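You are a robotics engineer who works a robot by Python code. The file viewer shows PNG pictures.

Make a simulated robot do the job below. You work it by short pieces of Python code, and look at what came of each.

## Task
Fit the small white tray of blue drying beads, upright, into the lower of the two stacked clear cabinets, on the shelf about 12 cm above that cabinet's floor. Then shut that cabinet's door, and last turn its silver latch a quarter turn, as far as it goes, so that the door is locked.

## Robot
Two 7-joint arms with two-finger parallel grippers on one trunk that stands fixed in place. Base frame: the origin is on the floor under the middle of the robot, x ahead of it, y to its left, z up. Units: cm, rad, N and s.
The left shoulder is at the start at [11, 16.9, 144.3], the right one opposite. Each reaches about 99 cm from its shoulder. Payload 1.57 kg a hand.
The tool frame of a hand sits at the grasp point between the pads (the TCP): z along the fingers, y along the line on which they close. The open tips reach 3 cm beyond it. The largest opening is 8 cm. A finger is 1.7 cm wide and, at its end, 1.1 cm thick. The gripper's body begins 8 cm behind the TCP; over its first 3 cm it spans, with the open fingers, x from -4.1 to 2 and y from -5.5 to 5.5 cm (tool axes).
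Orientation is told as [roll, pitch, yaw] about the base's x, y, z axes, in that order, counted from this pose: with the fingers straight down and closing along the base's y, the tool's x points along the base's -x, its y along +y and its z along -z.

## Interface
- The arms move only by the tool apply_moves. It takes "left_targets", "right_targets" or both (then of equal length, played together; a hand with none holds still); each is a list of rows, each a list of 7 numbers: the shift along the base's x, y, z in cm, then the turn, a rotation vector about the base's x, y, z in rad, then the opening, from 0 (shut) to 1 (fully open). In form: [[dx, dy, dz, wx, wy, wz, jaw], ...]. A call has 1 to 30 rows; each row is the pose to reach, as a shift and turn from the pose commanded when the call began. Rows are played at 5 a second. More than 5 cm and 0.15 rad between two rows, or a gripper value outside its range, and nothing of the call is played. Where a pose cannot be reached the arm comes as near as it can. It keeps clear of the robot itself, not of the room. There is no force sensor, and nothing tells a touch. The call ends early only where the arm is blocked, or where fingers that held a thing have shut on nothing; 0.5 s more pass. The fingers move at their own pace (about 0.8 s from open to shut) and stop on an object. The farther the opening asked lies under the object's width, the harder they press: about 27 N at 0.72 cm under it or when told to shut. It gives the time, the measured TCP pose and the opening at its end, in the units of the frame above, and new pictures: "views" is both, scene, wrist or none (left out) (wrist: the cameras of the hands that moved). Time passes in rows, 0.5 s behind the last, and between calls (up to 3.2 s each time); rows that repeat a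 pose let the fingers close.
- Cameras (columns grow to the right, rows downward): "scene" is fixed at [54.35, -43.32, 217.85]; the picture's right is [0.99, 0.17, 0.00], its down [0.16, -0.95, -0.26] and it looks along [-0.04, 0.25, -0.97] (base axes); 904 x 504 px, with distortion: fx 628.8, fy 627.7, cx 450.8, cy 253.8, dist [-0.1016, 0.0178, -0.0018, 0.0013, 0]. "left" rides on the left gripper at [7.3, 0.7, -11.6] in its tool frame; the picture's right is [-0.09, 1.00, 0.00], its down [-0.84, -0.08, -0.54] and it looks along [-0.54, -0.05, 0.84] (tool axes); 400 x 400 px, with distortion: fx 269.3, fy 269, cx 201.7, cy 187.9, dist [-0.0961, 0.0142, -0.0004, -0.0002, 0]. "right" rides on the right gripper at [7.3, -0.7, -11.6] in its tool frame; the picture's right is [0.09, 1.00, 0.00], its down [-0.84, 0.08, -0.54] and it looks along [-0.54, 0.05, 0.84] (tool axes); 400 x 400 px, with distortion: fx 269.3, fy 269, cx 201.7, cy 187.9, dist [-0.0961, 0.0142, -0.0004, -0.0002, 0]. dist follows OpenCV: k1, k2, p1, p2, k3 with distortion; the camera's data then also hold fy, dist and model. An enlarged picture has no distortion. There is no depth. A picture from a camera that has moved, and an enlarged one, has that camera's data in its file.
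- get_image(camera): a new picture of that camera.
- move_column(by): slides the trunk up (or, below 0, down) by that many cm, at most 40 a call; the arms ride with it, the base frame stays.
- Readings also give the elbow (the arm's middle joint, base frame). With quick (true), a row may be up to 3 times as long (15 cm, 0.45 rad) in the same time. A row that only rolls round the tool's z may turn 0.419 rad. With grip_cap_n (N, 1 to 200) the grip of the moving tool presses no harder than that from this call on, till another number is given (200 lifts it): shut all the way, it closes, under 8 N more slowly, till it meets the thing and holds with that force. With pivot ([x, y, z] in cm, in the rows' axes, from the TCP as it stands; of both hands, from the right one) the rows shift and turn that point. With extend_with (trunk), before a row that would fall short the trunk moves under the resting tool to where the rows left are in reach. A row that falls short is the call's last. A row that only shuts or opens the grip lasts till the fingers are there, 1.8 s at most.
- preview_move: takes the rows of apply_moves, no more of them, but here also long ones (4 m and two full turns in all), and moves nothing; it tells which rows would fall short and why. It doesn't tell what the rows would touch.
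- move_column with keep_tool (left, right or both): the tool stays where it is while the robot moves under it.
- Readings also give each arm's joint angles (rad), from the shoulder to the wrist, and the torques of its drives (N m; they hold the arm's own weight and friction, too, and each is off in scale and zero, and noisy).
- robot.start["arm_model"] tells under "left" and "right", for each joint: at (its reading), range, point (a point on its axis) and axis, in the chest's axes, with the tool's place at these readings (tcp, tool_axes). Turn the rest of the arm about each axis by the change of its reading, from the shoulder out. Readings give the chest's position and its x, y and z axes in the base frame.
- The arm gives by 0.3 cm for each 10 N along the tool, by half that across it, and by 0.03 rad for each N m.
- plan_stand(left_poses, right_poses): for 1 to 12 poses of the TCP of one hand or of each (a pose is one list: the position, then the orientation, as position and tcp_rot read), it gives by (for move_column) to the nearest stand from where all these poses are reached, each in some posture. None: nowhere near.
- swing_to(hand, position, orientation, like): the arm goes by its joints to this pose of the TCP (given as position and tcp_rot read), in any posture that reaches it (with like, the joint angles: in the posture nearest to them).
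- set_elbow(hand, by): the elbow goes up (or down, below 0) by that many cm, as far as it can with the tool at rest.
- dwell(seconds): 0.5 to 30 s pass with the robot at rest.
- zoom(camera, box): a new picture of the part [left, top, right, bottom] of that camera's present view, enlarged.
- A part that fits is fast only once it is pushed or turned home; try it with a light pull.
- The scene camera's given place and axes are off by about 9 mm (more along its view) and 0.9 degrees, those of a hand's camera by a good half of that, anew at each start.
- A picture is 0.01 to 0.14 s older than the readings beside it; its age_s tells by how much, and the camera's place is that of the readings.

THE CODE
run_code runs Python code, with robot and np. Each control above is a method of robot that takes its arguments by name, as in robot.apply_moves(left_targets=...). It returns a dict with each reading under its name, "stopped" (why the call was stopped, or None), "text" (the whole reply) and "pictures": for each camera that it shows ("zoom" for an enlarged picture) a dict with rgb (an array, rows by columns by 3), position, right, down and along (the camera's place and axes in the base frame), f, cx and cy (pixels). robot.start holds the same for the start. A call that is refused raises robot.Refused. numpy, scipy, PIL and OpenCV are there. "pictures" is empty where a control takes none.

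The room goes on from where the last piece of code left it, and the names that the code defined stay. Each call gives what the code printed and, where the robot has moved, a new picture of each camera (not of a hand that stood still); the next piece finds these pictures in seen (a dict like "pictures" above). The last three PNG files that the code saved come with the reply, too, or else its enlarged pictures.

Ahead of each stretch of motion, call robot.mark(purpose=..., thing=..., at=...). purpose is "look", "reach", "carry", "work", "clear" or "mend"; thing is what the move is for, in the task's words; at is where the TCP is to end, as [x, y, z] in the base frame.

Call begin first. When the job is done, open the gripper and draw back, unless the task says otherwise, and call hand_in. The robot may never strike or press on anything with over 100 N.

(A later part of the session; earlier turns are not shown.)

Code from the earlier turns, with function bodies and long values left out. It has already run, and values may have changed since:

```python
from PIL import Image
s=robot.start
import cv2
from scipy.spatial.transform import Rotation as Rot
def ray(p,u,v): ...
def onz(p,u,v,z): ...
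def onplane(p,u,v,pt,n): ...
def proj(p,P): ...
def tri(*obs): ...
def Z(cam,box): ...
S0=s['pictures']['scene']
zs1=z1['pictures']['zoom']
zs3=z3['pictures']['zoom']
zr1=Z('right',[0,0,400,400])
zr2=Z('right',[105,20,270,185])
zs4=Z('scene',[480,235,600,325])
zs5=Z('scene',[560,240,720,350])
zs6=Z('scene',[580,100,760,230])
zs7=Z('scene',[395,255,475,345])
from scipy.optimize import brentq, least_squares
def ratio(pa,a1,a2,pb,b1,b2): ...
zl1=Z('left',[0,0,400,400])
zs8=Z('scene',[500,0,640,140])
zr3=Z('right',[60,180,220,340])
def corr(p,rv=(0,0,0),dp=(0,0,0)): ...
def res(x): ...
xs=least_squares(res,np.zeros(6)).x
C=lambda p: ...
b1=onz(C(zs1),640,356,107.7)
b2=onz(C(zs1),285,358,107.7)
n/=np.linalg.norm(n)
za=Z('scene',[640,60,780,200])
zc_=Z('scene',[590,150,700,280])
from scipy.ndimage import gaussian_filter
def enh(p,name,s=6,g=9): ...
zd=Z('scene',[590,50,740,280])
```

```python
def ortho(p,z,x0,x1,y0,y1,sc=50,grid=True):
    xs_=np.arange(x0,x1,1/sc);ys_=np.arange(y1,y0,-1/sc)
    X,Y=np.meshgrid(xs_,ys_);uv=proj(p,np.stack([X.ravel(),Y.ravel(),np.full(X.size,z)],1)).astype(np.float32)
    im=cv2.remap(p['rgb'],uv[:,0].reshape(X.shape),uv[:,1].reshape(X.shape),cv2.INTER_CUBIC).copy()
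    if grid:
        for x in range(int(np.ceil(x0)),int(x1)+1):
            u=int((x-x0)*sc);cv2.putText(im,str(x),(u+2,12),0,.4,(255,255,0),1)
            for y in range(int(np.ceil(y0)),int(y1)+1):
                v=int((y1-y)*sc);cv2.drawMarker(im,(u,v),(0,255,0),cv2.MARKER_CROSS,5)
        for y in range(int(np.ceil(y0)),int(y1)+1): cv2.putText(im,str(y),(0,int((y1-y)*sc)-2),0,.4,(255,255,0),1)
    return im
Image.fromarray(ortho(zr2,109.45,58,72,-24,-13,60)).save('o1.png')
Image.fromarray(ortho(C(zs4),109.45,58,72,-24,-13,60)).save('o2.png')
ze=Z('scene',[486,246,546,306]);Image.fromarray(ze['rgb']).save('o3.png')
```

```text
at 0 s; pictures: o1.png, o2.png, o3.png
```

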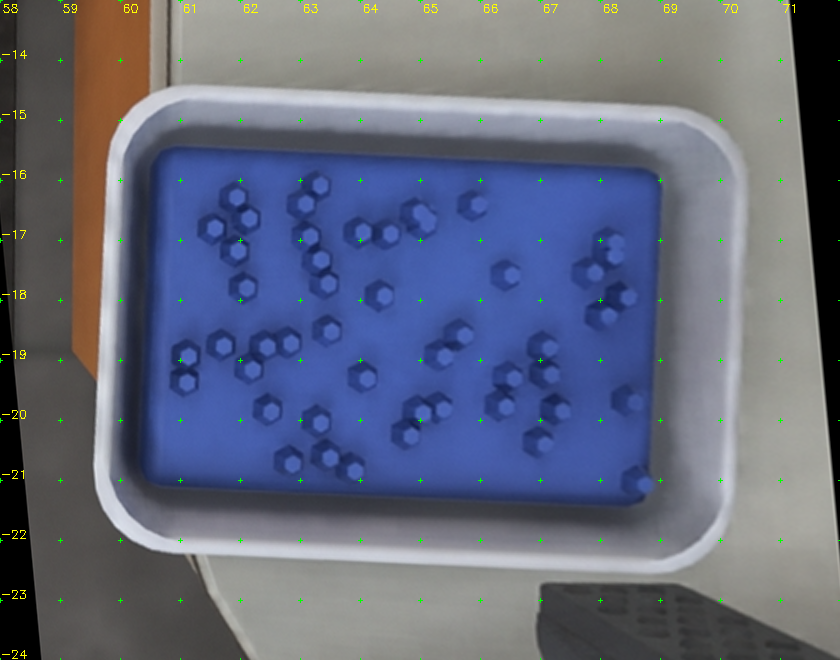

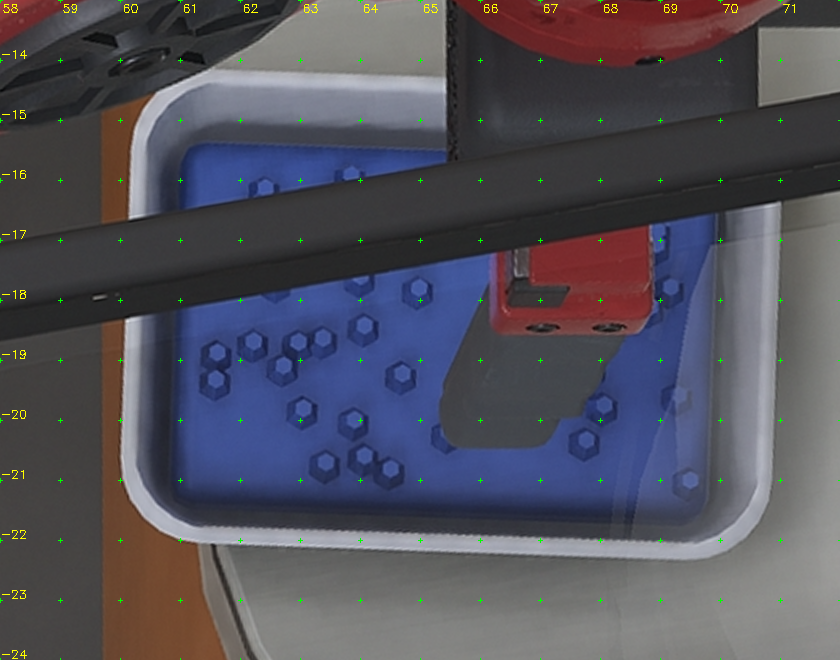

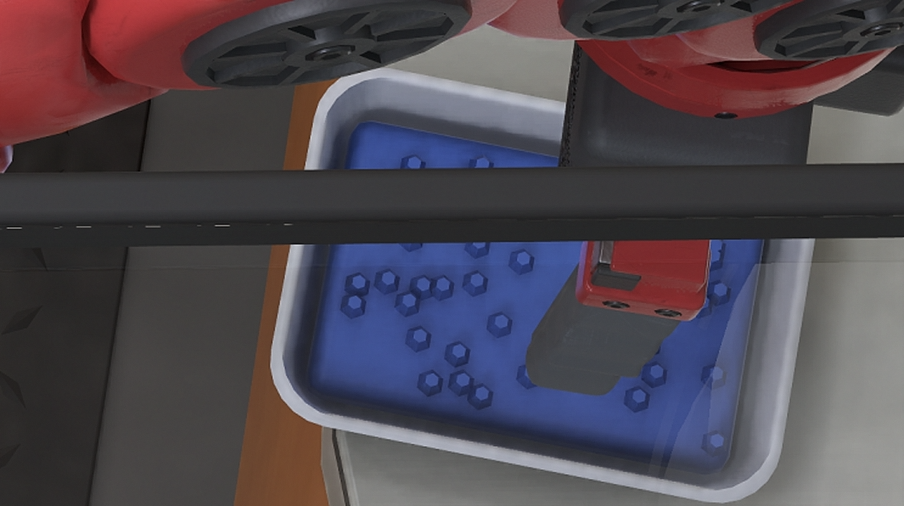

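```python
AM=s['arm_model']
R_DOWN=np.diag([-1.,1,-1])
def rot2R(rpy): return Rot.from_euler('xyz',rpy).as_matrix()@R_DOWN
def R2rot(R): return Rot.from_matrix(R@R_DOWN.T).as_euler('xyz')
def fk(q,hand='right',chest=None,cax=None):
    m=AM[hand];chest=np.array(s['chest position'] if chest is None else chest);CA=np.array(s['chest axes']).T
    R=np.eye(3);t=np.zeros(3);pts=[]
    for i in range(7):
        p=np.array(m['point'][i]);pts.append(R@p+t)
        Ri=Rot.from_rotvec(np.array(m['axis'][i])*(q[i]-m['at'][i])).as_matrix()
        t=t+R@(p-Ri@p);R=R@Ri
    P=R@np.array(m['tcp'])+t;RT=R@np.array(m['tool_axes']).T
    return CA@P+chest,CA@RT,np.array([CA@p+chest for p in pts])
q0=np.array(s['right_joint angles'])
print(fk(q0))
def handR(yaw,down,roll=0):
    # fingers along yaw, pitched down; roll 0 = camera above
    base=np.array([[0,0,1.],[0,-1,0],[1,0,0]]).T
    return Rot.from_euler('z',yaw,degrees=True).as_matrix()@Rot.from_euler('y',down,degrees=True).as_matrix()@Rot.from_euler('x',roll,degrees=True).as_matrix()@base
print(handR(0,90,180).round(2))
rg=np.array(AM['right']['range'])
def ik(P,R,q,hand='right',chest=None,w=0.3):
    q=np.clip(q,rg[:,0]+1e-4,rg[:,1]-1e-4);sc=np.array([1,3,2,4,1,3,1.])
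    def f(x):
        p,r,_=fk(x,hand,chest);return np.r_[p-P,30*Rot.from_matrix(r@R.T).as_rotvec(),w*(x-q)*sc]
    o=least_squares(f,q,bounds=(rg[:,0],rg[:,1]));return o.x,np.linalg.norm(o.fun[:6])
rng=np.random.default_rng(0)
for name,P,R in [('grasp',[64,-18.5,108],handR(-2,10)),('pre',[53,-18.2,110],handR(-2,10)),('place',[84.5,-12,120.5],handR(0,10)),('latch open',[51,-34,130],handR(100,0,90)),('latch open-',[51,-34,130],handR(100,0,-90)),('latch shut',[71,-.5,130],handR(0,0,90))]:
    print(name, robot.plan_stand(right_poses=[list(P)+list(R2rot(R))])['text'])
    k=0
    for i in range(14):
        q,e=ik(np.array(P),R,rng.uniform(rg[:,0],rg[:,1]),w=0.02)
        if e<.1 and k<5: k+=1;print('   ',q.round(2),fk(q)[2][3].round(0))
```

```text
(array([ 65.01888745, -16.91092785, 118.55963674]), array([[-1.00002499e+00,  2.37653405e-04,  2.18503589e-04],
       [ 2.29310250e-04,  9.99999823e-01,  1.53033551e-03],
       [-2.17732723e-04,  1.53222691e-03, -1.00002479e+00]]), array([[ 10.977166  , -16.96      , 144.304266  ],
       [ 17.0004034 , -23.65723002, 129.623628  ],
       [ 25.8357987 , -29.21273566, 133.48514605],
       [ 46.95720478, -23.40037245, 140.29754893],
       [ 51.73261057, -21.70210647, 143.02185463],
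       [ 65.01749018, -16.94373276, 140.06014989],
       [ 65.02160147, -16.93295127, 134.05998464]]))
[[-1. -0.  0.]
 [-0.  1.  0.]
 [-0. -0. -1.]]
grasp by: 0.0
    [ 1.91 -0.07 -0.63 -0.18 -0.16  0.15  1.44] [ 31. -33. 112.]
    [ 0.49 -0.   -0.47  0.65  0.12 -0.49  2.12] [ 31.  -4. 105.]
pre by: 10.0
    [-2.46 -0.15  0.42 -0.29  0.06  0.15 -0.81] [ 20.  -6. 105.]
place by: 0.0
    [ 0.12  0.31 -0.19  0.45 -0.23 -0.45  3.  ] [ 48. -10. 113.]
    [ 0.22  0.3  -0.31  0.44 -0.34 -0.43  2.91] [ 48.  -9. 114.]
    [ 0.52  0.28 -0.57  0.36 -0.61 -0.34  2.85] [ 45.  -9. 118.]
    [-0.18  0.31  0.15  0.44  0.09 -0.44 -3.  ] [ 48. -14. 113.]
    [ 0.8   0.43 -0.5  -0.    1.44  0.07  1.5 ] [ 49. -25. 126.]
latch open by: None
    [ 1.28  0.48 -0.5   0.03 -1.66  0.68  0.07] [ 41. -41. 129.]
    [ 1.27  0.47 -0.5   0.05 -1.65  0.68  0.14] [ 42. -41. 129.]
latch open- by: None
    [ 1.22  0.54 -0.45 -0.09 -1.7   0.68  2.77] [ 42. -41. 134.]
    [ 1.22  0.54 -0.45 -0.09 -1.7   0.68  2.77] [ 42. -41. 134.]
latch shut by: 0.0
    [-0.83  0.24  0.63  0.53  0.2  -0.53 -0.76] [ 40. -13. 118.]
    [ 1.55 -0.42 -0.55 -0.27  2.61 -0.38 -1.01] [ 34.  -7. 120.]
    [-0.17  0.3  -0.1   0.38  2.71  0.29  1.73] [ 46.  -3. 111.]
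    [-0.32  0.31  0.06  0.38  2.86  0.3   1.83] [ 46.  -5. 112.]
    [-0.37  0.31 -0.12  0.61 -0.57 -0.57 -1.83] [ 43.   4. 113.]
at 0 s; pictures: scene
```

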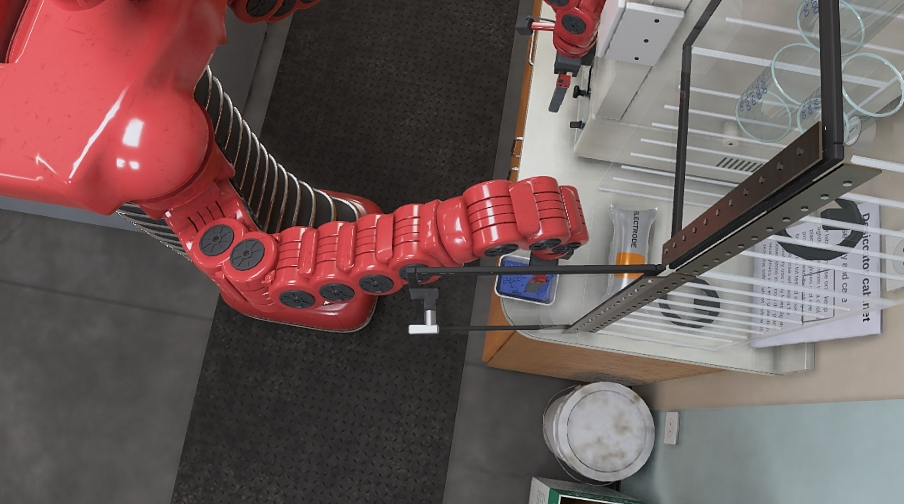

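```python
cur={'right':(np.array(s['right_position']),rot2R(s['right_tcp_rot'])),'left':(np.array(s['left_position']),rot2R(s['left_tcp_rot']))}
def rows_of(poses,hand='right'):
    P0,R0_=cur[hand]
    return [list(map(float,np.r_[np.array(P)-P0,Rot.from_matrix(R@R0_.T).as_rotvec(),j])) for P,R,j in poses]
def pv(poses,hand='right'):
    try:
        r=robot.preview_move(**{hand+'_targets':rows_of(poses,hand)});return r
    except robot.Refused as e: return {'text':'REFUSED '+str(e)}
r=pv([([64,-16,116],handR(0,60,180),1),([64,-15,110],handR(0,45,180),1),([64,-13,124],handR(0,45,180),1),([86,-8,124],handR(0,45,180),1)]);print(r)
for sg in (1,-1):
    r=pv([([62,-15,119],handR(0,60,180+sg*45),1),([60,-15,118],handR(0,40,180+sg*90),1),([58,-15,116],handR(0,25,180+sg*135),1),([56,-17,112],handR(0,12,0),1),([55,-18.2,109.6],handR(-2,10,0),1),([64,-18.5,108],handR(-2,10,0),1),([66,-16,123],handR(-2,10,0),1),([85,-12,121],handR(-2,10,0),1)]);print(sg,r['text'])
```

```text
{'stopped': None, 'text': 'right hand would fall short: row 1, 2, 3, 4 (row 1: joint 3, 6 at its end (1 is at the shoulder); short by 2.8 cm and 0.401 rad; another posture of the arm reaches the last pose; with extend_with the robot looks for a place from which the rows are in reach)', 'right hand would fall short': 'row 1, 2, 3, 4 (row 1: joint 3, 6 at its end (1 is at the shoulder); short by 2.8 cm and 0.401 rad; another posture of the arm reaches the last pose; with extend_with the robot looks for a place from which the rows are in reach)', 'pictures': {}}
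1 right hand would fall short: row 1, 2, 3, 4, 5, 6, 7, 8 (row 1: joint 3, 6 at its end (1 is at the shoulder); short by 3.2 cm and 0.716 rad; another posture of the arm reaches the last pose; with extend_with the robot looks for a place from which the rows are in reach)
-1 right hand would fall short: row 1, 2, 3, 4, 5, 6, 7, 8 (row 1: joint 2, 3, 6 at its end (1 is at the shoulder); short by 3.3 cm and 0.733 rad; another posture of the arm reaches the last pose; with extend_with the robot looks for a place from which the rows are in reach)
at 0 s; pictures: scene
```

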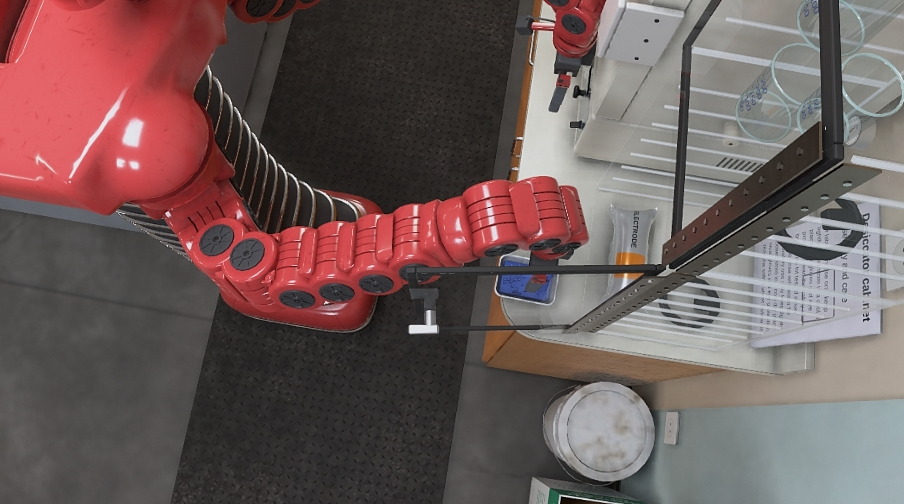

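```python
def rod(a,th):
    K=np.array([[0,-a[2],a[1]],[a[2],0,-a[0]],[-a[1],a[0],0]]);return np.eye(3)+np.sin(th)*K+(1-np.cos(th))*K@K
def build(hand):
    m=AM[hand];P=[np.array(p) for p in m['point']];A=[np.array(a) for a in m['axis']];n=[int(round(np.linalg.norm(a))) for a in A];A=[a/np.linalg.norm(a) for a in A]
    d=np.array([0.0034,0,-1.]);ch=[];L=5.76
    for i in range(7):
        if n[i]==1: ch.append((i,P[i],A[i]));continue
        ds=[rod(A[i],m['at'][i]*(k+1))@d for k in range(n[i])]
        for k in range(n[i]): ch.append((i,P[i]-L*sum(ds[k:n[i]-1],np.zeros(3)),A[i]))
        d=ds[-1]
    return ch
CH={h:build(h) for h in('left','right')}
for c in CH['right']: print(c[0],c[1].round(2))
CHEST0=np.array([0.44,0,136.35])
CA=Rot.from_rotvec([0,-0.0055,0]).as_matrix()
def fk(q,hand='right',dz=0):
    m=AM[hand];R=CA.copy();t=CHEST0+[0,0,dz];pts=[];last=-1
    for i,p,a in CH[hand]:
        pts.append(R@p+t)
        if i!=last: Ri=rod(a,q[i]-m['at'][i]);last=i
        t=t+R@(p-Ri@p);R=R@Ri
    RT=R@np.array(m['tool_axes']).T
    return R@np.array(m['tcp'])+t,RT,np.array(pts)
p,R,pts=fk(q0);print(p,R.round(4),pts[9],s['right_elbow']);print(proj(C(S0),pts).round(0))
print(np.array(s['chest axes']).T@np.array(AM['right']['tcp'])+s['chest position'],np.array(s['chest axes'])@np.array(AM['right']['tcp'])+s['chest position'])
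```

```text
0 [ 10.51 -16.93   7.99]
1 [ 10.54 -16.93  -0.51]
1 [ 12.87 -19.51  -5.1 ]
1 [ 16.58 -23.63  -6.67]
2 [ 20.16 -27.62  -4.59]
2 [ 25.4  -29.19  -2.78]
3 [ 30.91 -27.91  -1.71]
3 [ 36.29 -26.51  -0.2 ]
3 [ 41.5  -25.     1.74]
3 [ 46.5  -23.38   4.1 ]
4 [ 51.26 -21.68   6.85]
5 [ 55.76 -20.07   9.47]
5 [ 61.09 -18.16   8.39]
5 [ 64.56 -16.92   3.96]
6 [ 64.6  -16.91  -2.04]
[ 65.18067686 -16.88696543 119.11723751] [[-1.0e+00  2.0e-04  9.1e-03]
 [ 2.0e-04  1.0e+00  1.5e-03]
 [-9.1e-03  1.5e-03 -1.0e+00]] [ 46.92793309 -23.37583974 140.69563672] [46.91, -23.54, 140.06]
[[145. 145.]
 [172. 170.]
 [195. 200.]
 [215. 233.]
 [227. 259.]
 [256. 272.]
 [294. 268.]
 [333. 262.]
 [371. 254.]
 [409. 243.]
 [448. 231.]
 [488. 218.]
 [532. 213.]
 [555. 219.]
 [548. 232.]]
[ 65.070364 -16.92     118.590054] [ 65.189636 -16.92     119.029946]
at 0 s; pictures: none, as the robot has not moved
```

```python
CA=np.eye(3)
SC=np.array([1,3,2,4,1,3,1.])
def fkj(q,hand='right',dz=0):
    m=AM[hand];R=np.eye(3);t=CHEST0+[0.3,0,dz];pts=[];axs=[];last=-1
    for i,p,a in CH[hand]:
        pts.append(R@p+t);axs.append(R@a)
        if i!=last: Ri=rod(a,q[i]-m['at'][i]);last=i
        t=t+R@(p-Ri@p);R=R@Ri
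    P=R@np.array(m['tcp'])+t;pts=np.array(pts);axs=np.array(axs)
    Jf=np.c_[np.cross(axs,P-pts),30*axs];J=(SEL@Jf).T
    return P,R@np.array(m['tool_axes']).T,pts,J
SEL=np.array([[c[0]==i for c in CH['right']] for i in range(7)],float)
def ik(P,R,q,hand='right',dz=0,w=0.05,marg=0.0):
    lo=rg[:,0]+marg/SC;hi=rg[:,1]-marg/SC
    q=np.clip(q,lo+1e-4,hi-1e-4);P=np.array(P,float)
    def f(x):
        p,r,_,J=fkj(x,hand,dz);f.J=J;return np.r_[p-P,30*Rot.from_matrix(r@R.T).as_rotvec(),w*(x-q)*SC]
    def jac(x): return np.r_[fkj(x,hand,dz)[3],np.diag(w*SC)]
    o=least_squares(f,q,jac=jac,bounds=(lo,hi),max_nfev=40,xtol=1e-4,ftol=1e-4);return o.x,np.linalg.norm(o.fun[:6])
def sols(P,R,hand='right',dz=0,n=24):
    out=[]
    for i in range(n):
        q,e=ik(P,R,rng.uniform(rg[:,0],rg[:,1]),hand,dz,w=0.01)
        if e<.1 and all(np.linalg.norm((q-o)*SC)>.8 for o in out): out.append(q)
    return sorted(out,key=lambda q:q[0])
import time;t0=time.time()
for name,P,R in [('grasp',[64,-18.5,108],handR(-2,10)),('pre',[55,-18.2,110],handR(-2,10)),('place',[84.5,-12,120.5],handR(0,10)),
   ('side pinch 60',[64,-15,111],handR(-2,60,180)),('side place 60',[84,-8,123.5],handR(-2,60,180)),('near pinch 70',[59.5,-18.3,110.5],handR(-2,70,-90)),('near place 70',[80,-12,123],handR(-2,70,-90)),
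   ('latch open',[51,-34,130],handR(100,0,90)),('latch shut',[71,-.5,130],handR(0,0,90))]:
  for hand in ('right','left'):
    for dz in (0,12):
        if hand=='left' and name=='latch open': continue
        print(name,hand,dz)
        for q in sols(P,R,hand,dz,16): print('   ',q.round(2),fkj(q,hand,dz)[2][[5,9]].round(0).tolist())
print(time.time()-t0)
```

```text
.52  0.31  0.36 -0.26 -2.73] [[22.0, -12.0, 117.0], [43.0, -17.0, 116.0]]
    [ 0.31  0.25 -0.41  0.34 -0.54 -0.26  3.  ] [[23.0, -18.0, 117.0], [43.0, -10.0, 115.0]]
    [ 0.64  0.23 -0.63  0.26  2.31  0.21 -0.09] [[22.0, -21.0, 117.0], [42.0, -11.0, 118.0]]
    [ 2.3  -0.23 -0.63 -0.26  0.5   0.23  0.4 ] [[21.0, -11.0, 117.0], [42.0, -16.0, 118.0]]
place right 12
    [-2.26 -0.19  0.63 -0.12  1.75 -0.08 -2.67] [[20.0, -22.0, 128.0], [41.0, -14.0, 125.0]]
    [-0.95  0.19  0.58  0.18 -2.86  0.11  0.62] [[19.0, -12.0, 128.0], [41.0, -15.0, 124.0]]
    [-0.77  0.64  0.61 -0.29  2.66 -0.25 -0.07] [[27.0, -6.0, 145.0], [47.0, -13.0, 139.0]]
    [-0.21  0.22  0.09  0.32 -0.14 -0.19 -2.87] [[22.0, -15.0, 128.0], [42.0, -14.0, 119.0]]
    [ 0.03  0.22 -0.11  0.32  2.86  0.18  0.08] [[22.0, -17.0, 128.0], [41.0, -13.0, 119.0]]
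    [ 0.6   0.64 -0.63 -0.27 -2.32 -0.25 -0.17] [[29.0, -25.0, 145.0], [47.0, -14.0, 139.0]]
    [ 0.76  0.19 -0.58  0.17  2.1   0.09  0.15] [[20.0, -21.0, 128.0], [41.0, -13.0, 124.0]]
    [ 2.11 -0.19 -0.61 -0.15  0.36  0.09  0.56] [[19.0, -11.0, 128.0], [41.0, -15.0, 124.0]]
place left 0
    [-1.21  0.44  0.44  0.07 -0.71 -0.15 -2.24] [[20.0, 1.0, 124.0], [42.0, -6.0, 123.0]]
    [-1.18  0.62  0.46 -0.15 -2.31 -0.14 -0.98] [[21.0, 0.0, 133.0], [43.0, -6.0, 132.0]]
    [-0.02  0.4  -0.38  0.14 -1.31 -0.27 -2.14] [[28.0, 14.0, 122.0], [44.0, -1.0, 121.0]]
    [ 0.08  0.42 -0.44  0.1   1.75  0.27  1.14] [[29.0, 16.0, 123.0], [45.0, -0.0, 122.0]]
    [ 0.17  0.59 -0.52 -0.1  -1.42 -0.26 -1.35] [[31.0, 17.0, 131.0], [46.0, 0.0, 130.0]]
    [ 0.2   0.54 -0.52 -0.04  1.72  0.27  1.61] [[30.0, 18.0, 129.0], [46.0, 1.0, 128.0]]
    [ 1.99 -0.42 -0.41 -0.1  -0.61  0.18  0.84] [[20.0, 2.0, 123.0], [42.0, -5.0, 122.0]]
    [ 2.15 -0.39 -0.31 -0.16  2.58 -0.23 -2.36] [[22.0, 4.0, 122.0], [43.0, -4.0, 120.0]]
place left 12
    [-1.03  0.47  0.31 -0.07 -2.   -0.14 -0.93] [[22.0, 2.0, 138.0], [43.0, -6.0, 132.0]]
    [-0.59  0.35  0.02  0.13 -1.21 -0.19 -1.86] [[24.0, 8.0, 132.0], [43.0, -3.0, 125.0]]
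    [-0.13  0.38 -0.28  0.06  1.47  0.22  1.55] [[27.0, 13.0, 134.0], [44.0, -1.0, 127.0]]
    [-0.06  0.4  -0.33  0.02 -1.76 -0.24 -1.46] [[28.0, 14.0, 135.0], [45.0, -1.0, 129.0]]
    [ 2.13 -0.41 -0.3  -0.02  1.72 -0.13 -1.44] [[22.0, 3.0, 135.0], [42.0, -5.0, 129.0]]
    [ 2.35 -0.36 -0.16 -0.11 -1.12  0.18  1.33] [[23.0, 6.0, 133.0], [43.0, -4.0, 126.0]]
    [ 2.42 -0.35 -0.11 -0.12  2.   -0.18 -1.84] [[24.0, 7.0, 132.0], [43.0, -3.0, 125.0]]
side pinch 60 right 0
    [-0.29  0.25  0.63  0.51  1.24 -0.66  0.68] [[23.0, -17.0, 117.0], [39.0, -26.0, 123.0]]
    [-0.26  0.25  0.59  0.51 -1.95  0.68 -2.46] [[23.0, -17.0, 117.0], [39.0, -26.0, 123.0]]
    [ 0.17  0.25 -0.63  0.5  -1.31 -0.64 -0.53] [[23.0, -16.0, 117.0], [38.0, -4.0, 123.0]]
side pinch 60 right 12
    [-0.37  0.13  0.63  0.48  1.06 -0.55  0.67] [[18.0, -18.0, 127.0], [36.0, -26.0, 128.0]]
    [-0.37  0.13  0.63  0.48 -2.09  0.55 -2.47] [[18.0, -18.0, 127.0], [36.0, -26.0, 128.0]]
    [ 0.23  0.14 -0.59  0.48  2.05  0.54  2.65] [[18.0, -15.0, 127.0], [35.0, -5.0, 127.0]]
    [ 0.25  0.13 -0.62  0.48 -1.12 -0.53 -0.5 ] [[18.0, -15.0, 127.0], [35.0, -5.0, 128.0]]
side pinch 60 left 0
    [-1.45  0.34  0.63  0.25  0.35 -0.61  0.53] [[17.0, 3.0, 121.0], [37.0, -4.0, 124.0]]
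    [-1.34  0.34  0.58  0.29 -2.78  0.64 -2.57] [[18.0, 4.0, 120.0], [38.0, -4.0, 124.0]]
    [-0.44  0.34 -0.28  0.36 -0.75 -0.67  0.33] [[24.0, 9.0, 120.0], [37.0, -8.0, 121.0]]
    [-0.02  0.34 -0.59  0.27  2.15  0.61 -2.69] [[26.0, 13.0, 121.0], [37.0, -5.0, 124.0]]
    [ 0.06  0.35 -0.63  0.25 -0.99 -0.61  0.5 ] [[26.0, 14.0, 121.0], [37.0, -5.0, 124.0]]
    [ 1.7  -0.34 -0.63 -0.25  0.36  0.61 -2.61] [[17.0, 3.0, 121.0], [37.0, -4.0, 124.0]]
side pinch 60 left 12
    [-1.43  0.25  0.59  0.23  0.47 -0.52  0.68] [[16.0, 6.0, 130.0], [37.0, -2.0, 129.0]]
    [-1.18  0.25  0.45  0.31 -2.82  0.57 -2.43] [[18.0, 7.0, 129.0], [38.0, -1.0, 127.0]]
    [-0.43  0.27 -0.26  0.34  2.45  0.57 -2.72] [[22.0, 10.0, 129.0], [35.0, -6.0, 126.0]]
    [ 0.05  0.26 -0.58  0.23 -1.07 -0.5   0.53] [[23.0, 14.0, 130.0], [35.0, -4.0, 129.0]]
    [ 0.06  0.26 -0.59  0.22  2.07  0.5  -2.61] [[23.0, 14.0, 130.0], [35.0, -4.0, 129.0]]
    [ 1.63 -0.26 -0.63 -0.2   0.49  0.5  -2.49] [[15.0, 6.0, 130.0], [36.0, -3.0, 130.0]]
    [ 1.63 -0.26 -0.63 -0.2  -2.65 -0.5   0.65] [[15.0, 6.0, 130.0], [36.0, -3.0, 130.0]]
side place 60 right 0
side place 60 right 12
    [-0.43  0.62  0.19 -0.08 -0.17 -0.34  0.12] [[30.0, -10.0, 145.0], [52.0, -9.0, 148.0]]
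    [ 0.03  0.64 -0.14 -0.11 -0.06 -0.32  0.31] [[31.0, -17.0, 145.0], [53.0, -11.0, 149.0]]
    [ 0.05  0.51 -0.15  0.1  -0.15 -0.47  0.26] [[31.0, -17.0, 140.0], [53.0, -12.0, 142.0]]
side place 60 left 0
side place 60 left 12
near pinch 70 right 0
near pinch 70 right 12
    [-0.23  0.15  0.63  0.5  -1.9   0.61 -0.94] [[19.0, -19.0, 127.0], [36.0, -29.0, 129.0]]
    [-0.22  0.15  0.62  0.5   1.23 -0.61  2.2 ] [[19.0, -19.0, 127.0], [36.0, -29.0, 129.0]]
    [ 0.27  0.15 -0.61  0.5  -1.22 -0.61  0.96] [[19.0, -16.0, 127.0], [36.0, -6.0, 129.0]]
    [ 0.28  0.15 -0.63  0.5   1.9   0.61 -2.18] [[19.0, -16.0, 127.0], [36.0, -6.0, 129.0]]
near pinch 70 left 0
    [-1.38  0.39  0.52  0.26  0.25 -0.68 -1.02] [[17.0, 2.0, 122.0], [37.0, -7.0, 126.0]]
    [ 0.03  0.4  -0.6   0.22  2.43  0.66  2.25] [[28.0, 14.0, 123.0], [38.0, -5.0, 127.0]]
    [ 0.11  0.42 -0.63  0.18 -0.64 -0.65 -0.82] [[28.0, 15.0, 124.0], [39.0, -4.0, 128.0]]
near pinch 70 left 12
    [-1.62  0.61  0.63 -0.1   2.71  0.31  2.07] [[14.0, -2.0, 144.0], [35.0, -11.0, 142.0]]
    [-1.31  0.29  0.47  0.26 -2.77  0.6   2.27] [[17.0, 5.0, 131.0], [37.0, -5.0, 130.0]]
    [-1.21  0.29  0.41  0.29  0.31 -0.62 -0.86] [[18.0, 5.0, 130.0], [38.0, -5.0, 129.0]]
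    [-0.21  0.3  -0.45  0.26  2.34  0.59  2.13] [[24.0, 12.0, 131.0], [35.0, -7.0, 129.0]]
    [ 1.49 -0.35 -0.62 -0.12  0.32  0.51  2.1 ] [[14.0, 2.0, 133.0], [34.0, -8.0, 133.0]]
    [ 1.52 -0.34 -0.62 -0.13 -2.79 -0.52 -1.02] [[14.0, 2.0, 133.0], [35.0, -7.0, 133.0]]
near place 70 right 0
near place 70 right 12
    [-0.42  0.64  0.23 -0.08 -0.16 -0.4   1.59] [[30.0, -10.0, 146.0], [52.0, -11.0, 150.0]]
    [-0.24  0.5   0.11  0.14 -0.01 -0.57  1.64] [[30.0, -13.0, 139.0], [52.0, -12.0, 142.0]]
near place 70 left 0
near place 70 left 12
latch open right 0
latch open right 12
latch shut right 0
    [-0.69  0.18  0.63  0.53  0.19 -0.46 -0.63] [[20.0, -14.0, 116.0], [39.0, -15.0, 119.0]]
    [-0.52  0.2   0.09  0.54 -0.42 -0.44 -1.29] [[20.0, -12.0, 116.0], [38.0, -5.0, 113.0]]
    [-0.36  0.21 -0.32  0.53 -0.8  -0.34 -1.73] [[20.0, -12.0, 116.0], [34.0, 2.0, 115.0]]
    [-0.18  0.19 -0.63  0.5   2.1   0.24  1.17] [[19.0, -12.0, 116.0], [30.0, 4.0, 120.0]]
    [-0.18  0.19 -0.63  0.5  -1.04 -0.24 -1.97] [[19.0, -12.0, 116.0], [30.0, 4.0, 120.0]]
latch shut right 12
    [-0.81  0.07  0.6   0.48 -0.12 -0.4  -0.37] [[16.0, -17.0, 126.0], [36.0, -16.0, 124.0]]
    [-0.56  0.12  0.15  0.51 -0.52 -0.34 -0.97] [[17.0, -15.0, 126.0], [34.0, -9.0, 118.0]]
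    [-0.35  0.12 -0.22  0.5   2.4   0.25  1.7 ] [[17.0, -14.0, 126.0], [31.0, -2.0, 118.0]]
    [-0.21  0.11 -0.44  0.48 -0.81 -0.18 -1.74] [[16.0, -13.0, 126.0], [29.0, 1.0, 121.0]]
    [-0.12  0.09 -0.56  0.46  2.33  0.14  1.21] [[16.0, -13.0, 126.0], [28.0, 2.0, 123.0]]
latch shut left 0
    [-0.58  0.2   0.21  0.54  2.82  0.45 -1.14] [[20.0, 12.0, 116.0], [38.0, 7.0, 114.0]]
    [-0.26  0.2  -0.52  0.5  -0.99 -0.27  1.29] [[20.0, 12.0, 116.0], [31.0, -4.0, 118.0]]
    [-0.19  0.19 -0.63  0.49  2.06  0.23 -1.92] [[19.0, 12.0, 116.0], [30.0, -4.0, 120.0]]
latch shut left 12
    [-0.54  0.12  0.07  0.5   2.54  0.32 -1.05] [[17.0, 14.0, 126.0], [33.0, 7.0, 117.0]]
    [-0.43  0.13 -0.12  0.49 -0.73 -0.27  1.87] [[17.0, 14.0, 126.0], [31.0, 3.0, 118.0]]
    [-0.18  0.11 -0.49  0.47  2.25  0.16 -1.74] [[16.0, 13.0, 126.0], [28.0, -2.0, 122.0]]
    [-0.09  0.09 -0.6   0.45 -0.9  -0.12  1.23] [[15.0, 13.0, 126.0], [28.0, -3.0, 124.0]]
8.793266773223877
at 0 s; pictures: none, as the robot has not moved
```

```python
def show(name,P,R,hand,dz,n=16,mx=5):
    S=sols(P,R,hand,dz,n)
    U=[]
    for q in S:
        if all(np.linalg.norm(((q-o)*SC)[:4])>.5 for o in U): U.append(q)
    print(name,hand,dz,len(S))
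    for q in U[:mx]: print('   ',q.round(2),fkj(q,hand,dz)[2][[5,9]].round(0).astype(int).tolist())
for name,P,R in [('grasp',[64,-18.5,108],handR(-2,10)),('pre',[55.5,-18.2,109.5],handR(-2,10)),('lift',[70,-15,122],handR(-2,10))]:
  for hand in ('right','left'):
    for dz in (0,12): show(name,P,R,hand,dz)
for yaw in (20,40,60,80,100):
    for dz in (-40,-25,-10,0,12): 
        S=sols([51,-34,130],handR(yaw,0,90),'right',dz,8)
        if S: print('latch open',yaw,dz,S[0].round(2),fkj(S[0],'right',dz)[2][[5,9]].round(0).tolist())
```

```text
grasp right 0 3
    [-0.05 -0.02  0.63  0.6   0.1  -0.31 -1.94] [[10, -20, 114], [25, -30, 110]]
    [ 0.   -0.02  0.21  0.6   0.02 -0.31 -2.72] [[10, -18, 113], [24, -23, 102]]
    [ 0.06 -0.02 -0.33  0.6  -0.06 -0.31  2.52] [[10, -15, 113], [25, -9, 103]]
grasp right 12 5
    [-0.42 -0.08  0.47  0.47 -0.48 -0.23 -1.68] [[9, -21, 126], [23, -28, 114]]
    [ 0.11 -0.04 -0.1   0.48  0.15 -0.14  2.8 ] [[9, -16, 125], [21, -15, 109]]
    [ 0.34 -0.06 -0.34  0.47  0.44 -0.19  2.  ] [[9, -14, 125], [22, -9, 112]]
    [ 0.61 -0.11 -0.59  0.45 -2.71  0.26 -1.73] [[9, -11, 127], [25, -5, 117]]
grasp left 0 6
    [-1.67  0.08  0.63  0.31 -0.16 -0.44 -1.74] [[14, 13, 114], [32, 0, 111]]
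    [-1.21  0.15  0.26  0.38 -0.71 -0.42 -2.07] [[15, 11, 114], [30, -2, 106]]
    [-0.95  0.16  0.01  0.39  2.09  0.37  0.91] [[16, 10, 115], [27, -5, 105]]
    [-0.17  0.11 -0.61  0.27 -2.21 -0.22 -2.03] [[16, 13, 115], [23, -8, 111]]
grasp left 12 7
    [-2.13  0.17  0.57 -0.01  2.42  0.24  1.95] [[10, 8, 128], [25, -7, 119]]
    [-0.99  0.16  0.03  0.27 -1.29 -0.31 -1.71] [[16, 10, 126], [26, -3, 113]]
    [-0.19  0.13 -0.44  0.18  0.83  0.26  1.66] [[17, 13, 126], [25, -5, 116]]
    [ 0.39  0.16 -0.61 -0.04  0.46  0.37  1.92] [[20, 17, 127], [30, -2, 120]]
    [ 1.01 -0.13 -0.57 -0.03  2.61 -0.27 -1.28] [[11, 10, 127], [26, -5, 118]]
pre right 0 0
pre right 12 6
    [-0.21 -0.16  0.57  0.57 -0.49 -0.29 -1.57] [[4, -22, 127], [17, -30, 116]]
    [-0.07 -0.14  0.19  0.57 -0.36 -0.18 -2.43] [[4, -19, 126], [13, -23, 110]]
    [ 0.11 -0.14 -0.19  0.57  0.32 -0.18  2.47] [[4, -15, 126], [13, -11, 110]]
    [ 0.21 -0.15 -0.46  0.57  0.5  -0.25  1.79] [[5, -13, 127], [16, -5, 114]]
pre left 0 5
    [-1.5   0.06  0.54  0.46  2.85  0.59  1.3 ] [[15, 14, 114], [29, 2, 109]]
    [-1.23  0.11  0.14  0.47 -0.95 -0.49 -2.23] [[14, 12, 114], [23, -2, 104]]
    [-0.89  0.11 -0.31  0.45 -1.56 -0.32 -2.38] [[14, 12, 114], [17, -7, 106]]
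    [-0.55  0.06 -0.63  0.39  0.91  0.21  0.98] [[12, 12, 114], [14, -8, 111]]
pre left 12 4
    [-1.17  0.09  0.03  0.37 -1.23 -0.39 -1.85] [[13, 13, 125], [21, -1, 111]]
    [-0.13 -0.01 -0.6   0.24 -2.86 -0.22 -1.42] [[10, 14, 126], [16, -6, 118]]
lift right 0 5
    [-0.14  0.14  0.63  0.6   0.53 -0.42 -2.19] [[19, -19, 115], [34, -28, 118]]
    [-0.1   0.13  0.08  0.6  -0.04 -0.48 -2.98] [[18, -17, 114], [36, -17, 110]]
    [-0.07  0.14 -0.34  0.6  -0.47 -0.43  2.7 ] [[18, -15, 114], [34, -6, 112]]
    [-0.01  0.15 -0.63  0.59  2.44  0.36 -0.83] [[18, -13, 115], [32, -2, 118]]
lift right 12 2
    [-0.34  0.03  0.61  0.52  0.14 -0.33 -2.02] [[14, -20, 126], [31, -27, 122]]
    [-0.12  0.05  0.08  0.54 -0.12 -0.32 -2.89] [[14, -17, 125], [30, -17, 115]]
lift left 0 6
    [-1.22  0.21  0.51  0.39 -0.17 -0.46 -2.28] [[17, 9, 116], [36, 0, 116]]
    [-0.68  0.25 -0.14  0.42  2.19  0.39  0.42] [[20, 9, 117], [33, -7, 113]]
    [-0.47  0.24 -0.36  0.4  -1.24 -0.33 -2.77] [[21, 10, 117], [31, -8, 115]]
    [-0.21  0.22 -0.59  0.34  1.55  0.28  0.46] [[21, 12, 117], [29, -8, 117]]
lift left 12 7
    [-1.54  0.12  0.62  0.28 -0.15 -0.37 -1.86] [[15, 12, 127], [34, 2, 124]]
    [-0.99  0.18  0.2   0.37 -0.68 -0.37 -2.22] [[17, 10, 127], [33, -1, 119]]
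    [-0.68  0.19 -0.1   0.37  2.09  0.31  0.75] [[18, 11, 127], [31, -4, 119]]
    [-0.32  0.17 -0.41  0.33  1.61  0.23  0.75] [[19, 12, 127], [29, -6, 121]]
    [ 0.04  0.13 -0.63  0.24  1.06  0.2   0.99] [[18, 14, 127], [28, -5, 124]]
latch open 20 -25 [ 0.7   0.47  0.56  0.46 -1.01  0.45  1.67] [[23.0, -31.0, 101.0], [21.0, -47.0, 112.0]]
latch open 20 -10 [ 1.    0.3   0.58  0.58 -0.83  0.28  1.45] [[16.0, -30.0, 109.0], [13.0, -46.0, 117.0]]
latch open 20 0 [ 1.07  0.18  0.48  0.61 -1.02  0.28  1.27] [[13.0, -26.0, 116.0], [13.0, -44.0, 117.0]]
latch open 20 12 [ 0.96  0.05  0.58  0.57 -0.71  0.24  0.62] [[10.0, -21.0, 126.0], [10.0, -39.0, 123.0]]
latch open 40 -25 [ 0.54  0.5   0.5   0.34 -0.9   0.56  1.32] [[26.0, -29.0, 102.0], [27.0, -48.0, 111.0]]
latch open 40 -10 [ 0.67  0.3   0.61  0.42 -0.53  0.45  0.98] [[20.0, -28.0, 109.0], [19.0, -47.0, 115.0]]
latch open 40 0 [ 0.7   0.2   0.63  0.44 -0.43  0.42  0.68] [[16.0, -25.0, 116.0], [16.0, -46.0, 119.0]]
latch open 40 12 [ 0.77  0.12  0.47  0.43  2.45 -0.45 -2.67] [[14.0, -23.0, 126.0], [16.0, -43.0, 122.0]]
latch open 60 -25 [ 1.22  0.54 -0.12  0.25  1.98 -0.6  -2.06] [[19.0, -35.0, 104.0], [30.0, -52.0, 113.0]]
latch open 60 -10 [-1.26 -0.4   0.63 -0.21  1.39  0.63  0.73] [[10.0, -33.0, 113.0], [26.0, -48.0, 117.0]]
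latch open 60 0 [ 0.69  0.29  0.36  0.33 -0.76  0.63  0.71] [[20.0, -27.0, 118.0], [26.0, -48.0, 117.0]]
latch open 60 12 [ 0.44  0.21  0.51  0.26 -0.65  0.65  0.3 ] [[19.0, -24.0, 128.0], [23.0, -45.0, 124.0]]
at 0 s; pictures: none, as the robot has not moved
```

```python
print('oven block',onplane(C(S0),602,58,[0,6.5,0],[0,1,0]),onplane(C(S0),625,2,[0,6.5,0],[0,1,0]),'oven corner',onz(C(S0),575,155,108))
print('bellows',[onplane(C(S0),*uv,[0,y,0],[0,1,0]).round(0) for uv,y in [((210,68),5),((260,148),5),((310,185),5),((130,215),-8),((185,258),-8)]])
HINGE=np.array([76.0,-25.8])
def boxd(P,lo,hi):
    d=np.maximum(np.array(lo)-P,P-np.array(hi));return np.linalg.norm(np.maximum(d,0),axis=1)+np.minimum(d.max(1),0)
TOOLS=np.array([[0,sy*4.6,z,1.1] for sy in(-1,1) for z in(2.2,0,-2.5,-5,-7)]+[[x,y,z,2] for x in(-2.3,0.2) for y in(-3.7,0,3.7) for z in(-9.8,-13)]+[[7.6,-.7,-12.5,2.6],[4.5,-.5,-13,1.2]])
def spheres(q,hand='right',dz=0):
    P,R,pts,_=fkj(q,hand,dz)
    return np.r_[pts[2:],P+TOOLS[:,:3]@R.T],np.r_[[5.3]*4,[5]*7,4.6,4.2,TOOLS[:,3]],P,R
def clear(q,dz,LS,door=99.7,solid=True):
    X,r,P,R=spheres(q,'right',dz);o={}
    a=np.radians(90+door);u=np.array([np.cos(a),np.sin(a)]);n=np.array([-u[1],u[0]])
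    D=np.c_[(X[:,:2]-HINGE)@u,(X[:,:2]-HINGE)@n,X[:,2]]
    o['door']=(boxd(D,[0,-.9,106.7],[28.2,.5,154.5])-r).min()
    o['latch']=(boxd(D,[24.5,0,128],[29,3.7,133])-r).min()
    if solid:o['cab']=(boxd(X,[74.8,-26,100],[110,3,205])-r).min()
    else:o['cab']=min((boxd(X,lo,hi)-r).min() for lo,hi in [([76,-26,100],[110,-24.5,205]),([76,1.3,100],[110,3,205]),([74.8,-26,153],[110,3,205]),([78,-26,118.5],[110,3,119])])
    o['oven']=(boxd(X,[69,5,100],[110,50,170])-r).min()
    o['counter']=min((boxd(X,[60.5,-28,0],[130,80,106.5])-r).min(),(boxd(X,[57.5,-28,0],[130,80,102])-r).min())
    o['tray']=(boxd(X,[59.6,-22.5,106],[70.8,-14.3,109.3])-r).min()
    o['left']=(np.linalg.norm(X[:,None]-LS[0][None],axis=2)-r[:,None]-LS[1][None]).min()
    o['trunk']=(np.linalg.norm(X[3:,:2],axis=1)-10-r[3:]).min()
    return o,P,R
qL,e=ik(cur['left'][0],cur['left'][1],np.array(s['left_joint angles']),'left',12);print(qL.round(2),e)
LS=spheres(qL,'left',12)[:2]
def chk(qa,qb,dz=12,n=20,verbose=False,**k):
    O=[];Ps=[]
    for t in np.linspace(0,1,n+1):
        o,P,R=clear(qa+(qb-qa)*t,dz,LS,**k);O.append(o);Ps.append(P)
        if verbose:print(round(t,2),P.round(1),R[:,2].round(2),{a:round(float(b),1) for a,b in o.items()})
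    return {a:round(float(min(o[a] for o in O)),1) for a in O[0]},np.array(Ps)
Ppre=np.array([55.5,-18.2,112]);Rpre=handR(-2,10)
for j3 in (-.4,-.2,0,.2,.4,.6):
    for j7 in (-2.5,2.5):
        q,e=ik(Ppre,Rpre,np.array([-.3*j3,-.15,j3,.57,-j3,-.22,j7]),dz=12)
        if e<.1:
            o,Ps=chk(q0,q);print(q.round(2),o,Ps.min(0).round(0),Ps.max(0).round(0))
```

```text
oven block [ 68.41211083   6.5        142.72586364] [ 68.25217361   6.5        155.01850217] oven corner [ 71.52374419   7.63646487 108.        ]
bellows [array([  7.,   5., 126.]), array([ 6.,  5., 93.]), array([13.,  5., 73.]), array([-34.,  -8.,  65.]), array([-40.,  -8.,  16.])]
[ 0.93  0.56 -0.61  0.05  0.12 -0.6   0.32] 0.0008590461459958518
[ 0.01 -0.14  0.04  0.6  -0.07 -0.2  -3.  ] {'door': -2.7, 'latch': 1.5, 'cab': -11.7, 'oven': 10.4, 'counter': -4.1, 'tray': -1.8, 'left': 17.5, 'trunk': 2.3} [ 56. -23. 108.] [ 81. -11. 131.]
[ 0.07 -0.14 -0.3   0.6   0.28 -0.22  2.31] {'door': 1.3, 'latch': 6.5, 'cab': -7.0, 'oven': -0.5, 'counter': 4.0, 'tray': 1.6, 'left': 10.0, 'trunk': -5.3} [ 56. -18. 112.] [ 77.   2. 132.]
[ 0.01 -0.14  0.05  0.6  -0.09 -0.2  -2.96] {'door': -3.1, 'latch': 1.2, 'cab': -11.2, 'oven': 10.7, 'counter': -3.7, 'tray': -1.6, 'left': 17.8, 'trunk': 2.4} [ 56. -24. 108.] [ 81. -11. 131.]
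[ 0.06 -0.14 -0.22  0.6   0.22 -0.21  2.53] {'door': 1.3, 'latch': 5.8, 'cab': -9.1, 'oven': 2.7, 'counter': 3.1, 'tray': 0.9, 'left': 12.7, 'trunk': -3.7} [ 56. -18. 111.] [ 79.  -2. 131.]
[-0.   -0.14  0.13  0.6  -0.17 -0.2  -2.74] {'door': -3.6, 'latch': -0.2, 'cab': -8.9, 'oven': 12.3, 'counter': -2.9, 'tray': -0.2, 'left': 19.2, 'trunk': 2.9} [ 56. -28. 107.] [ 82. -13. 131.]
[ 0.04 -0.14 -0.14  0.6   0.14 -0.2   2.75] {'door': 1.3, 'latch': 4.8, 'cab': -10.7, 'oven': 5.6, 'counter': 1.7, 'tray': 0.1, 'left': 15.0, 'trunk': -1.8} [ 56. -18. 111.] [ 80.  -5. 131.]
[-0.02 -0.14  0.21  0.6  -0.25 -0.21 -2.52] {'door': -5.3, 'latch': -1.8, 'cab': -7.3, 'oven': 13.6, 'counter': -0.7, 'tray': 0.4, 'left': 20.1, 'trunk': 3.4} [ 56. -32. 107.] [ 81. -15. 131.]
[ 0.03 -0.14 -0.07  0.6   0.05 -0.19  2.97] {'door': 0.4, 'latch': 3.4, 'cab': -11.8, 'oven': 8.2, 'counter': 0.3, 'tray': -1.4, 'left': 16.8, 'trunk': 0.2} [ 56. -19. 109.] [ 81.  -8. 131.]
[-0.03 -0.14  0.3   0.6  -0.31 -0.23 -2.3 ] {'door': -5.4, 'latch': -3.5, 'cab': -6.6, 'oven': 14.6, 'counter': 1.0, 'tray': 1.2, 'left': 21.1, 'trunk': 4.0} [ 56. -37. 107.] [ 81. -16. 131.]
[ 0.03 -0.14 -0.06  0.6   0.04 -0.19  3.  ] {'door': 0.3, 'latch': 3.2, 'cab': -11.9, 'oven': 8.5, 'counter': 0.0, 'tray': -1.7, 'left': 17.0, 'trunk': 0.5} [ 56. -19. 109.] [ 81.  -8. 131.]
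[-0.05 -0.14  0.39  0.6  -0.35 -0.25 -2.09] {'door': -5.6, 'latch': -5.2, 'cab': -6.1, 'oven': 15.3, 'counter': 3.3, 'tray': 1.9, 'left': 21.6, 'trunk': 4.5} [ 56. -42. 107.] [ 80. -16. 131.]
[ 0.03 -0.14 -0.06  0.6   0.04 -0.19  3.  ] {'door': 0.3, 'latch': 3.2, 'cab': -11.9, 'oven': 8.5, 'counter': 0.0, 'tray': -1.7, 'left': 17.0, 'trunk': 0.5} [ 56. -19. 109.] [ 81.  -8. 131.]
at 0 s; pictures: none, as the robot has not moved
```

```python
P0,R0r=cur['right']
def dls(P,R,q,dz,hand='right',W=None):
    q=q.copy();W=np.ones(7) if W is None else W
    for it in range(60):
        p,r,_,J=fkj(q,hand,dz);e=np.r_[np.array(P)-p,30*Rot.from_matrix(R@r.T).as_rotvec()]
        if np.linalg.norm(e)<.01:break
        w=W.copy()
        for k in range(4):
            Jw=J*w;dq=w*(Jw.T@np.linalg.solve(Jw@Jw.T+1.0*np.eye(6),e))
            bad=((q>=rg[:,1]-1e-6)&(dq>0))|((q<=rg[:,0]+1e-6)&(dq<0))
            if not bad.any():break
            w[bad]=0
        q=np.clip(q+dq*min(1,.05/np.abs(dq).max()),rg[:,0],rg[:,1])
    return q,np.linalg.norm(e)
def fmt(o): return ' '.join(f'{a}:{b:.1f}' for a,b in o.items() if b<5)
for W in (None,1/SC):
    q=np.clip(q0,rg[:,0],rg[:,1])
    for dz in range(0,13,2):
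        q,e=dls(P0,R0r,q,dz,W=W)
        if dz%4==0:print(dz,q.round(2),round(e,2),fkj(q,'right',dz)[2][9].round(1),fmt(clear(q,dz,LS)[0]))
    for i,t in enumerate(np.linspace(0,1,31)):
        P=P0+(np.array([55.5,-18.2,110.5])-P0)*t+np.array([2,3,1.5])*np.sin(np.pi*t);R=handR(-2*t,90-80*t,180)
        q,e=dls(P,R,q,12,W=W)
        if i%3==0:print(P.round(1),q.round(2),round(e,2),fkj(q,'right',12)[2][9].round(1),fmt(clear(q,12,LS)[0]))
for dz in (6,12):
    for q in sols(P0,R0r,'right',dz,30): print(dz,q.round(2),fkj(q,'right',dz)[2][9].round(1),fmt(clear(q,dz,LS)[0]))
```

```text
0 [ 0.83  0.65 -0.51  0.08  0.36 -0.68  0.33] 0.64 [ 47.4 -23.3 140.4] door:1.3 latch:4.2 cab:4.6
4 [ 0.87  0.64 -0.55  0.06  0.33 -0.65  0.33] 0.0 [ 47.3 -23.3 142.5] door:1.4 cab:4.6
8 [ 0.91  0.63 -0.59  0.03  0.3  -0.61  0.32] 0.0 [ 47.1 -23.1 144.5] door:1.6 cab:4.6
12 [ 0.92  0.62 -0.61  0.    0.27 -0.56  0.31] 0.0 [ 47.2 -22.9 146.7] door:1.9 cab:4.6
[ 65.6 -16.9 119. ] [ 0.92  0.62 -0.61  0.    0.27 -0.56  0.31] 0.0 [ 47.2 -22.8 146.7] door:1.9 cab:4.6
[ 65.2 -16.1 118.6] [ 0.84  0.4  -0.63  0.18 -0.43 -0.68  0.16] 1.95 [ 45.6 -19.1 138.3] door:4.3 cab:4.7
[ 64.8 -15.4 118.2] [ 0.45  0.25 -0.63  0.38 -1.11 -0.68 -0.33] 0.61 [ 41.1  -8.9 133.6] 
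[ 64.2 -14.9 117.7] [ 0.29  0.22 -0.63  0.45 -1.21 -0.64 -0.46] 0.0 [ 38.5  -5.9 132.6] 
[ 63.5 -14.6 117. ] [ 0.14  0.18 -0.63  0.52 -1.23 -0.58 -0.57] 0.0 [ 35.5  -3.6 131.1] tray:4.8
[ 62.6 -14.5 116.2] [ 0.    0.14 -0.63  0.57 -1.16 -0.52 -0.67] 0.0 [ 32.3  -2.2 129.4] tray:4.2
[ 61.4 -14.8 115.3] [-0.1   0.09 -0.63  0.62 -1.01 -0.46 -0.76] 0.0 [ 29.   -1.6 127.1] tray:3.5 trunk:2.1
[ 60.2 -15.4 114.3] [-0.15  0.03 -0.63  0.65 -0.77 -0.4  -0.85] 0.0 [ 25.5  -1.8 124.4] tray:2.6 trunk:-0.8
[ 58.7 -16.2 113.1] [-0.13 -0.04 -0.49  0.64 -0.41 -0.37 -0.73] 0.0 [ 21.3  -4.5 118.3] counter:4.5 tray:1.7 trunk:-3.2
[ 57.1 -17.1 111.8] [-0.03 -0.1  -0.43  0.62 -0.06 -0.29 -0.81] 0.0 [ 17.5  -6.2 115.1] door:4.8 counter:3.7 tray:0.8 trunk:-5.3
[ 55.5 -18.2 110.5] [ 0.11 -0.14 -0.27  0.58  0.34 -0.2  -0.82] 0.0 [ 13.6  -9.6 111.2] door:4.0 counter:3.4 tray:1.0 trunk:-4.9
0 [ 0.83  0.65 -0.51  0.08  0.36 -0.68  0.33] 0.64 [ 47.4 -23.3 140.4] door:1.3 latch:4.2 cab:4.6
4 [ 0.87  0.62 -0.55  0.07  0.3  -0.66  0.33] 0.0 [ 47.3 -23.3 142. ] door:1.4 cab:4.6
8 [ 0.9   0.6  -0.59  0.06  0.22 -0.63  0.33] 0.0 [ 47.2 -23.2 143.4] door:1.5 cab:4.6
12 [ 0.92  0.57 -0.6   0.04  0.14 -0.6   0.32] 0.0 [ 47.1 -23.  144.8] door:1.7 cab:4.6
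[ 65.6 -16.9 119. ] [ 0.92  0.57 -0.61  0.04  0.14 -0.6   0.32] 0.0 [ 47.1 -23.  144.8] door:1.7 cab:4.6
[ 65.2 -16.1 118.6] [ 0.84  0.4  -0.63  0.18 -0.43 -0.68  0.16] 1.95 [ 45.6 -19.1 138.3] door:4.3 cab:4.7
[ 64.8 -15.4 118.2] [ 0.45  0.25 -0.63  0.38 -1.11 -0.68 -0.33] 0.61 [ 41.1  -8.9 133.6] 
[ 64.2 -14.9 117.7] [ 0.29  0.22 -0.63  0.45 -1.21 -0.64 -0.46] 0.0 [ 38.5  -5.9 132.6] 
[ 63.5 -14.6 117. ] [ 0.14  0.18 -0.63  0.52 -1.23 -0.58 -0.57] 0.0 [ 35.5  -3.6 131.1] tray:4.8
[ 62.6 -14.5 116.2] [ 0.    0.14 -0.63  0.57 -1.16 -0.52 -0.67] 0.0 [ 32.3  -2.2 129.4] tray:4.2
[ 61.4 -14.8 115.3] [-0.1   0.09 -0.63  0.62 -1.01 -0.46 -0.76] 0.0 [ 29.   -1.6 127.1] tray:3.5 trunk:2.1
[ 60.2 -15.4 114.3] [-0.15  0.03 -0.63  0.64 -0.77 -0.4  -0.85] 0.0 [ 25.4  -1.8 124.3] tray:2.6 trunk:-0.8
[ 58.7 -16.2 113.1] [-0.13 -0.04 -0.49  0.64 -0.4  -0.37 -0.73] 0.0 [ 21.2  -4.6 118.2] counter:4.5 tray:1.7 trunk:-3.1
[ 57.1 -17.1 111.8] [-0.03 -0.1  -0.45  0.62 -0.06 -0.29 -0.84] 0.0 [ 17.6  -5.9 115.4] door:4.8 counter:3.7 tray:0.8 trunk:-5.4
[ 55.5 -18.2 110.5] [ 0.13 -0.15 -0.34  0.58  0.39 -0.22 -1.  ] 0.0 [ 14.2  -7.9 112.1] door:4.0 counter:3.4 tray:1.0 trunk:-6.2
6 [-0.89  0.62  0.57  0.06  2.86  0.64  2.81] [ 47.2 -10.6 143.1] door:3.6 cab:4.6
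6 [-0.86  0.57  0.56  0.1  -0.14 -0.68 -0.32] [ 47.4 -10.8 141.1] door:3.6 cab:4.6
6 [ 0.9   0.65 -0.57  0.03  0.35 -0.62  0.33] [ 47.1 -23.2 144. ] door:1.6 cab:4.6
6 [ 0.9   0.65 -0.57  0.03 -2.79  0.62 -2.82] [ 47.1 -23.2 144. ] door:1.6 cab:4.6
12 [-0.91  0.65  0.61 -0.02 -0.34 -0.54 -0.3 ] [ 47.3 -11.3 147.7] door:3.6 cab:4.6
12 [-0.85  0.47  0.59  0.13  0.15 -0.68 -0.25] [ 47.  -12.2 141.1] door:3.6 cab:4.6
12 [ 0.91  0.62 -0.61 -0.    0.29 -0.56  0.31] [ 47.2 -22.8 146.9] door:1.9 cab:4.6
12 [ 0.91  0.62 -0.61 -0.   -2.86  0.56 -2.83] [ 47.2 -22.8 146.8] door:1.9 cab:4.6
at 0 s; pictures: none, as the robot has not moved
```

```python
robot.mark(purpose='reach',thing='small white tray of blue drying beads',at=[64.5,-18.5,108])
r=robot.move_column(by=12,keep_tool='both');print(r['text'])
def Q(r,h='right'):return np.array(r[h+'_joint angles'])
def DZ(r):return r['chest position'][2]-136.35
print(fkj(Q(r),'right',DZ(r))[0],fkj(Q(r),'right',DZ(r))[2][9])
from scipy.interpolate import PchipInterpolator, CubicSpline
def path(keys,n):
    # keys: t,x,y,z,yaw,down,roll,jaw
    K=np.array(keys,float);f=PchipInterpolator(K[:,0],K[:,1:]);return [(v[:3],handR(*v[3:6]),float(np.clip(v[6],0,1))) for v in f(np.linspace(K[0,0],K[-1,0],n+1)[1:])]
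pa=path([[0,65.6,-16.9,119,0,90,180,1],[.2,69,-16.5,116.5,0,75,180,1],[.4,69,-16.5,114.5,-1,55,180,1],[.7,62,-17.2,113,-2,28,180,1],[.9,56.5,-18,111.2,-2,14,180,1],[1,55.5,-18.1,109.6,-2,10,180,1]],25)
print(pv(pa)['text'])
```

```text
t: 2.5
left_position: [65.47, 16.85, 118.91]
left_tcp_rot: [-0.003, 0.004, 0.001]
left_grip_width: 8.06
left_joint angles: [0.934, 0.62, -0.618, 0.0, 0.276, -0.555, 0.316]
left_joint torques: [-2.03, 6.39, 4.44, 3.92, -0.11, 0.08, -0.02]
left_elbow: [46.79, 22.57, 146.46]
right_position: [65.51, -16.91, 118.92]
right_tcp_rot: [0.001, 0.002, 0.0]
right_grip_width: 7.98
right_joint angles: [0.934, 0.62, -0.62, 0.0, 0.276, -0.553, 0.316]
right_joint torques: [-0.05, 7.49, 2.88, 2.31, 0.01, -0.16, 0.09]
right_elbow: [46.37, -22.98, 146.32]
trunk travel left (down, up): [-87.7, 1.3]
chest position: [0.48, 0.09, 148.37]
chest axes: [[1.0, 0.0, -0.0033], [0.0, 1.0, 0.0], [0.0033, 0.0, 1.0]]
[ 65.50348835 -16.72548279 118.70501762] [ 46.93455102 -22.86867866 146.54100544]
every row is in reach
at 3 s; pictures: scene
```

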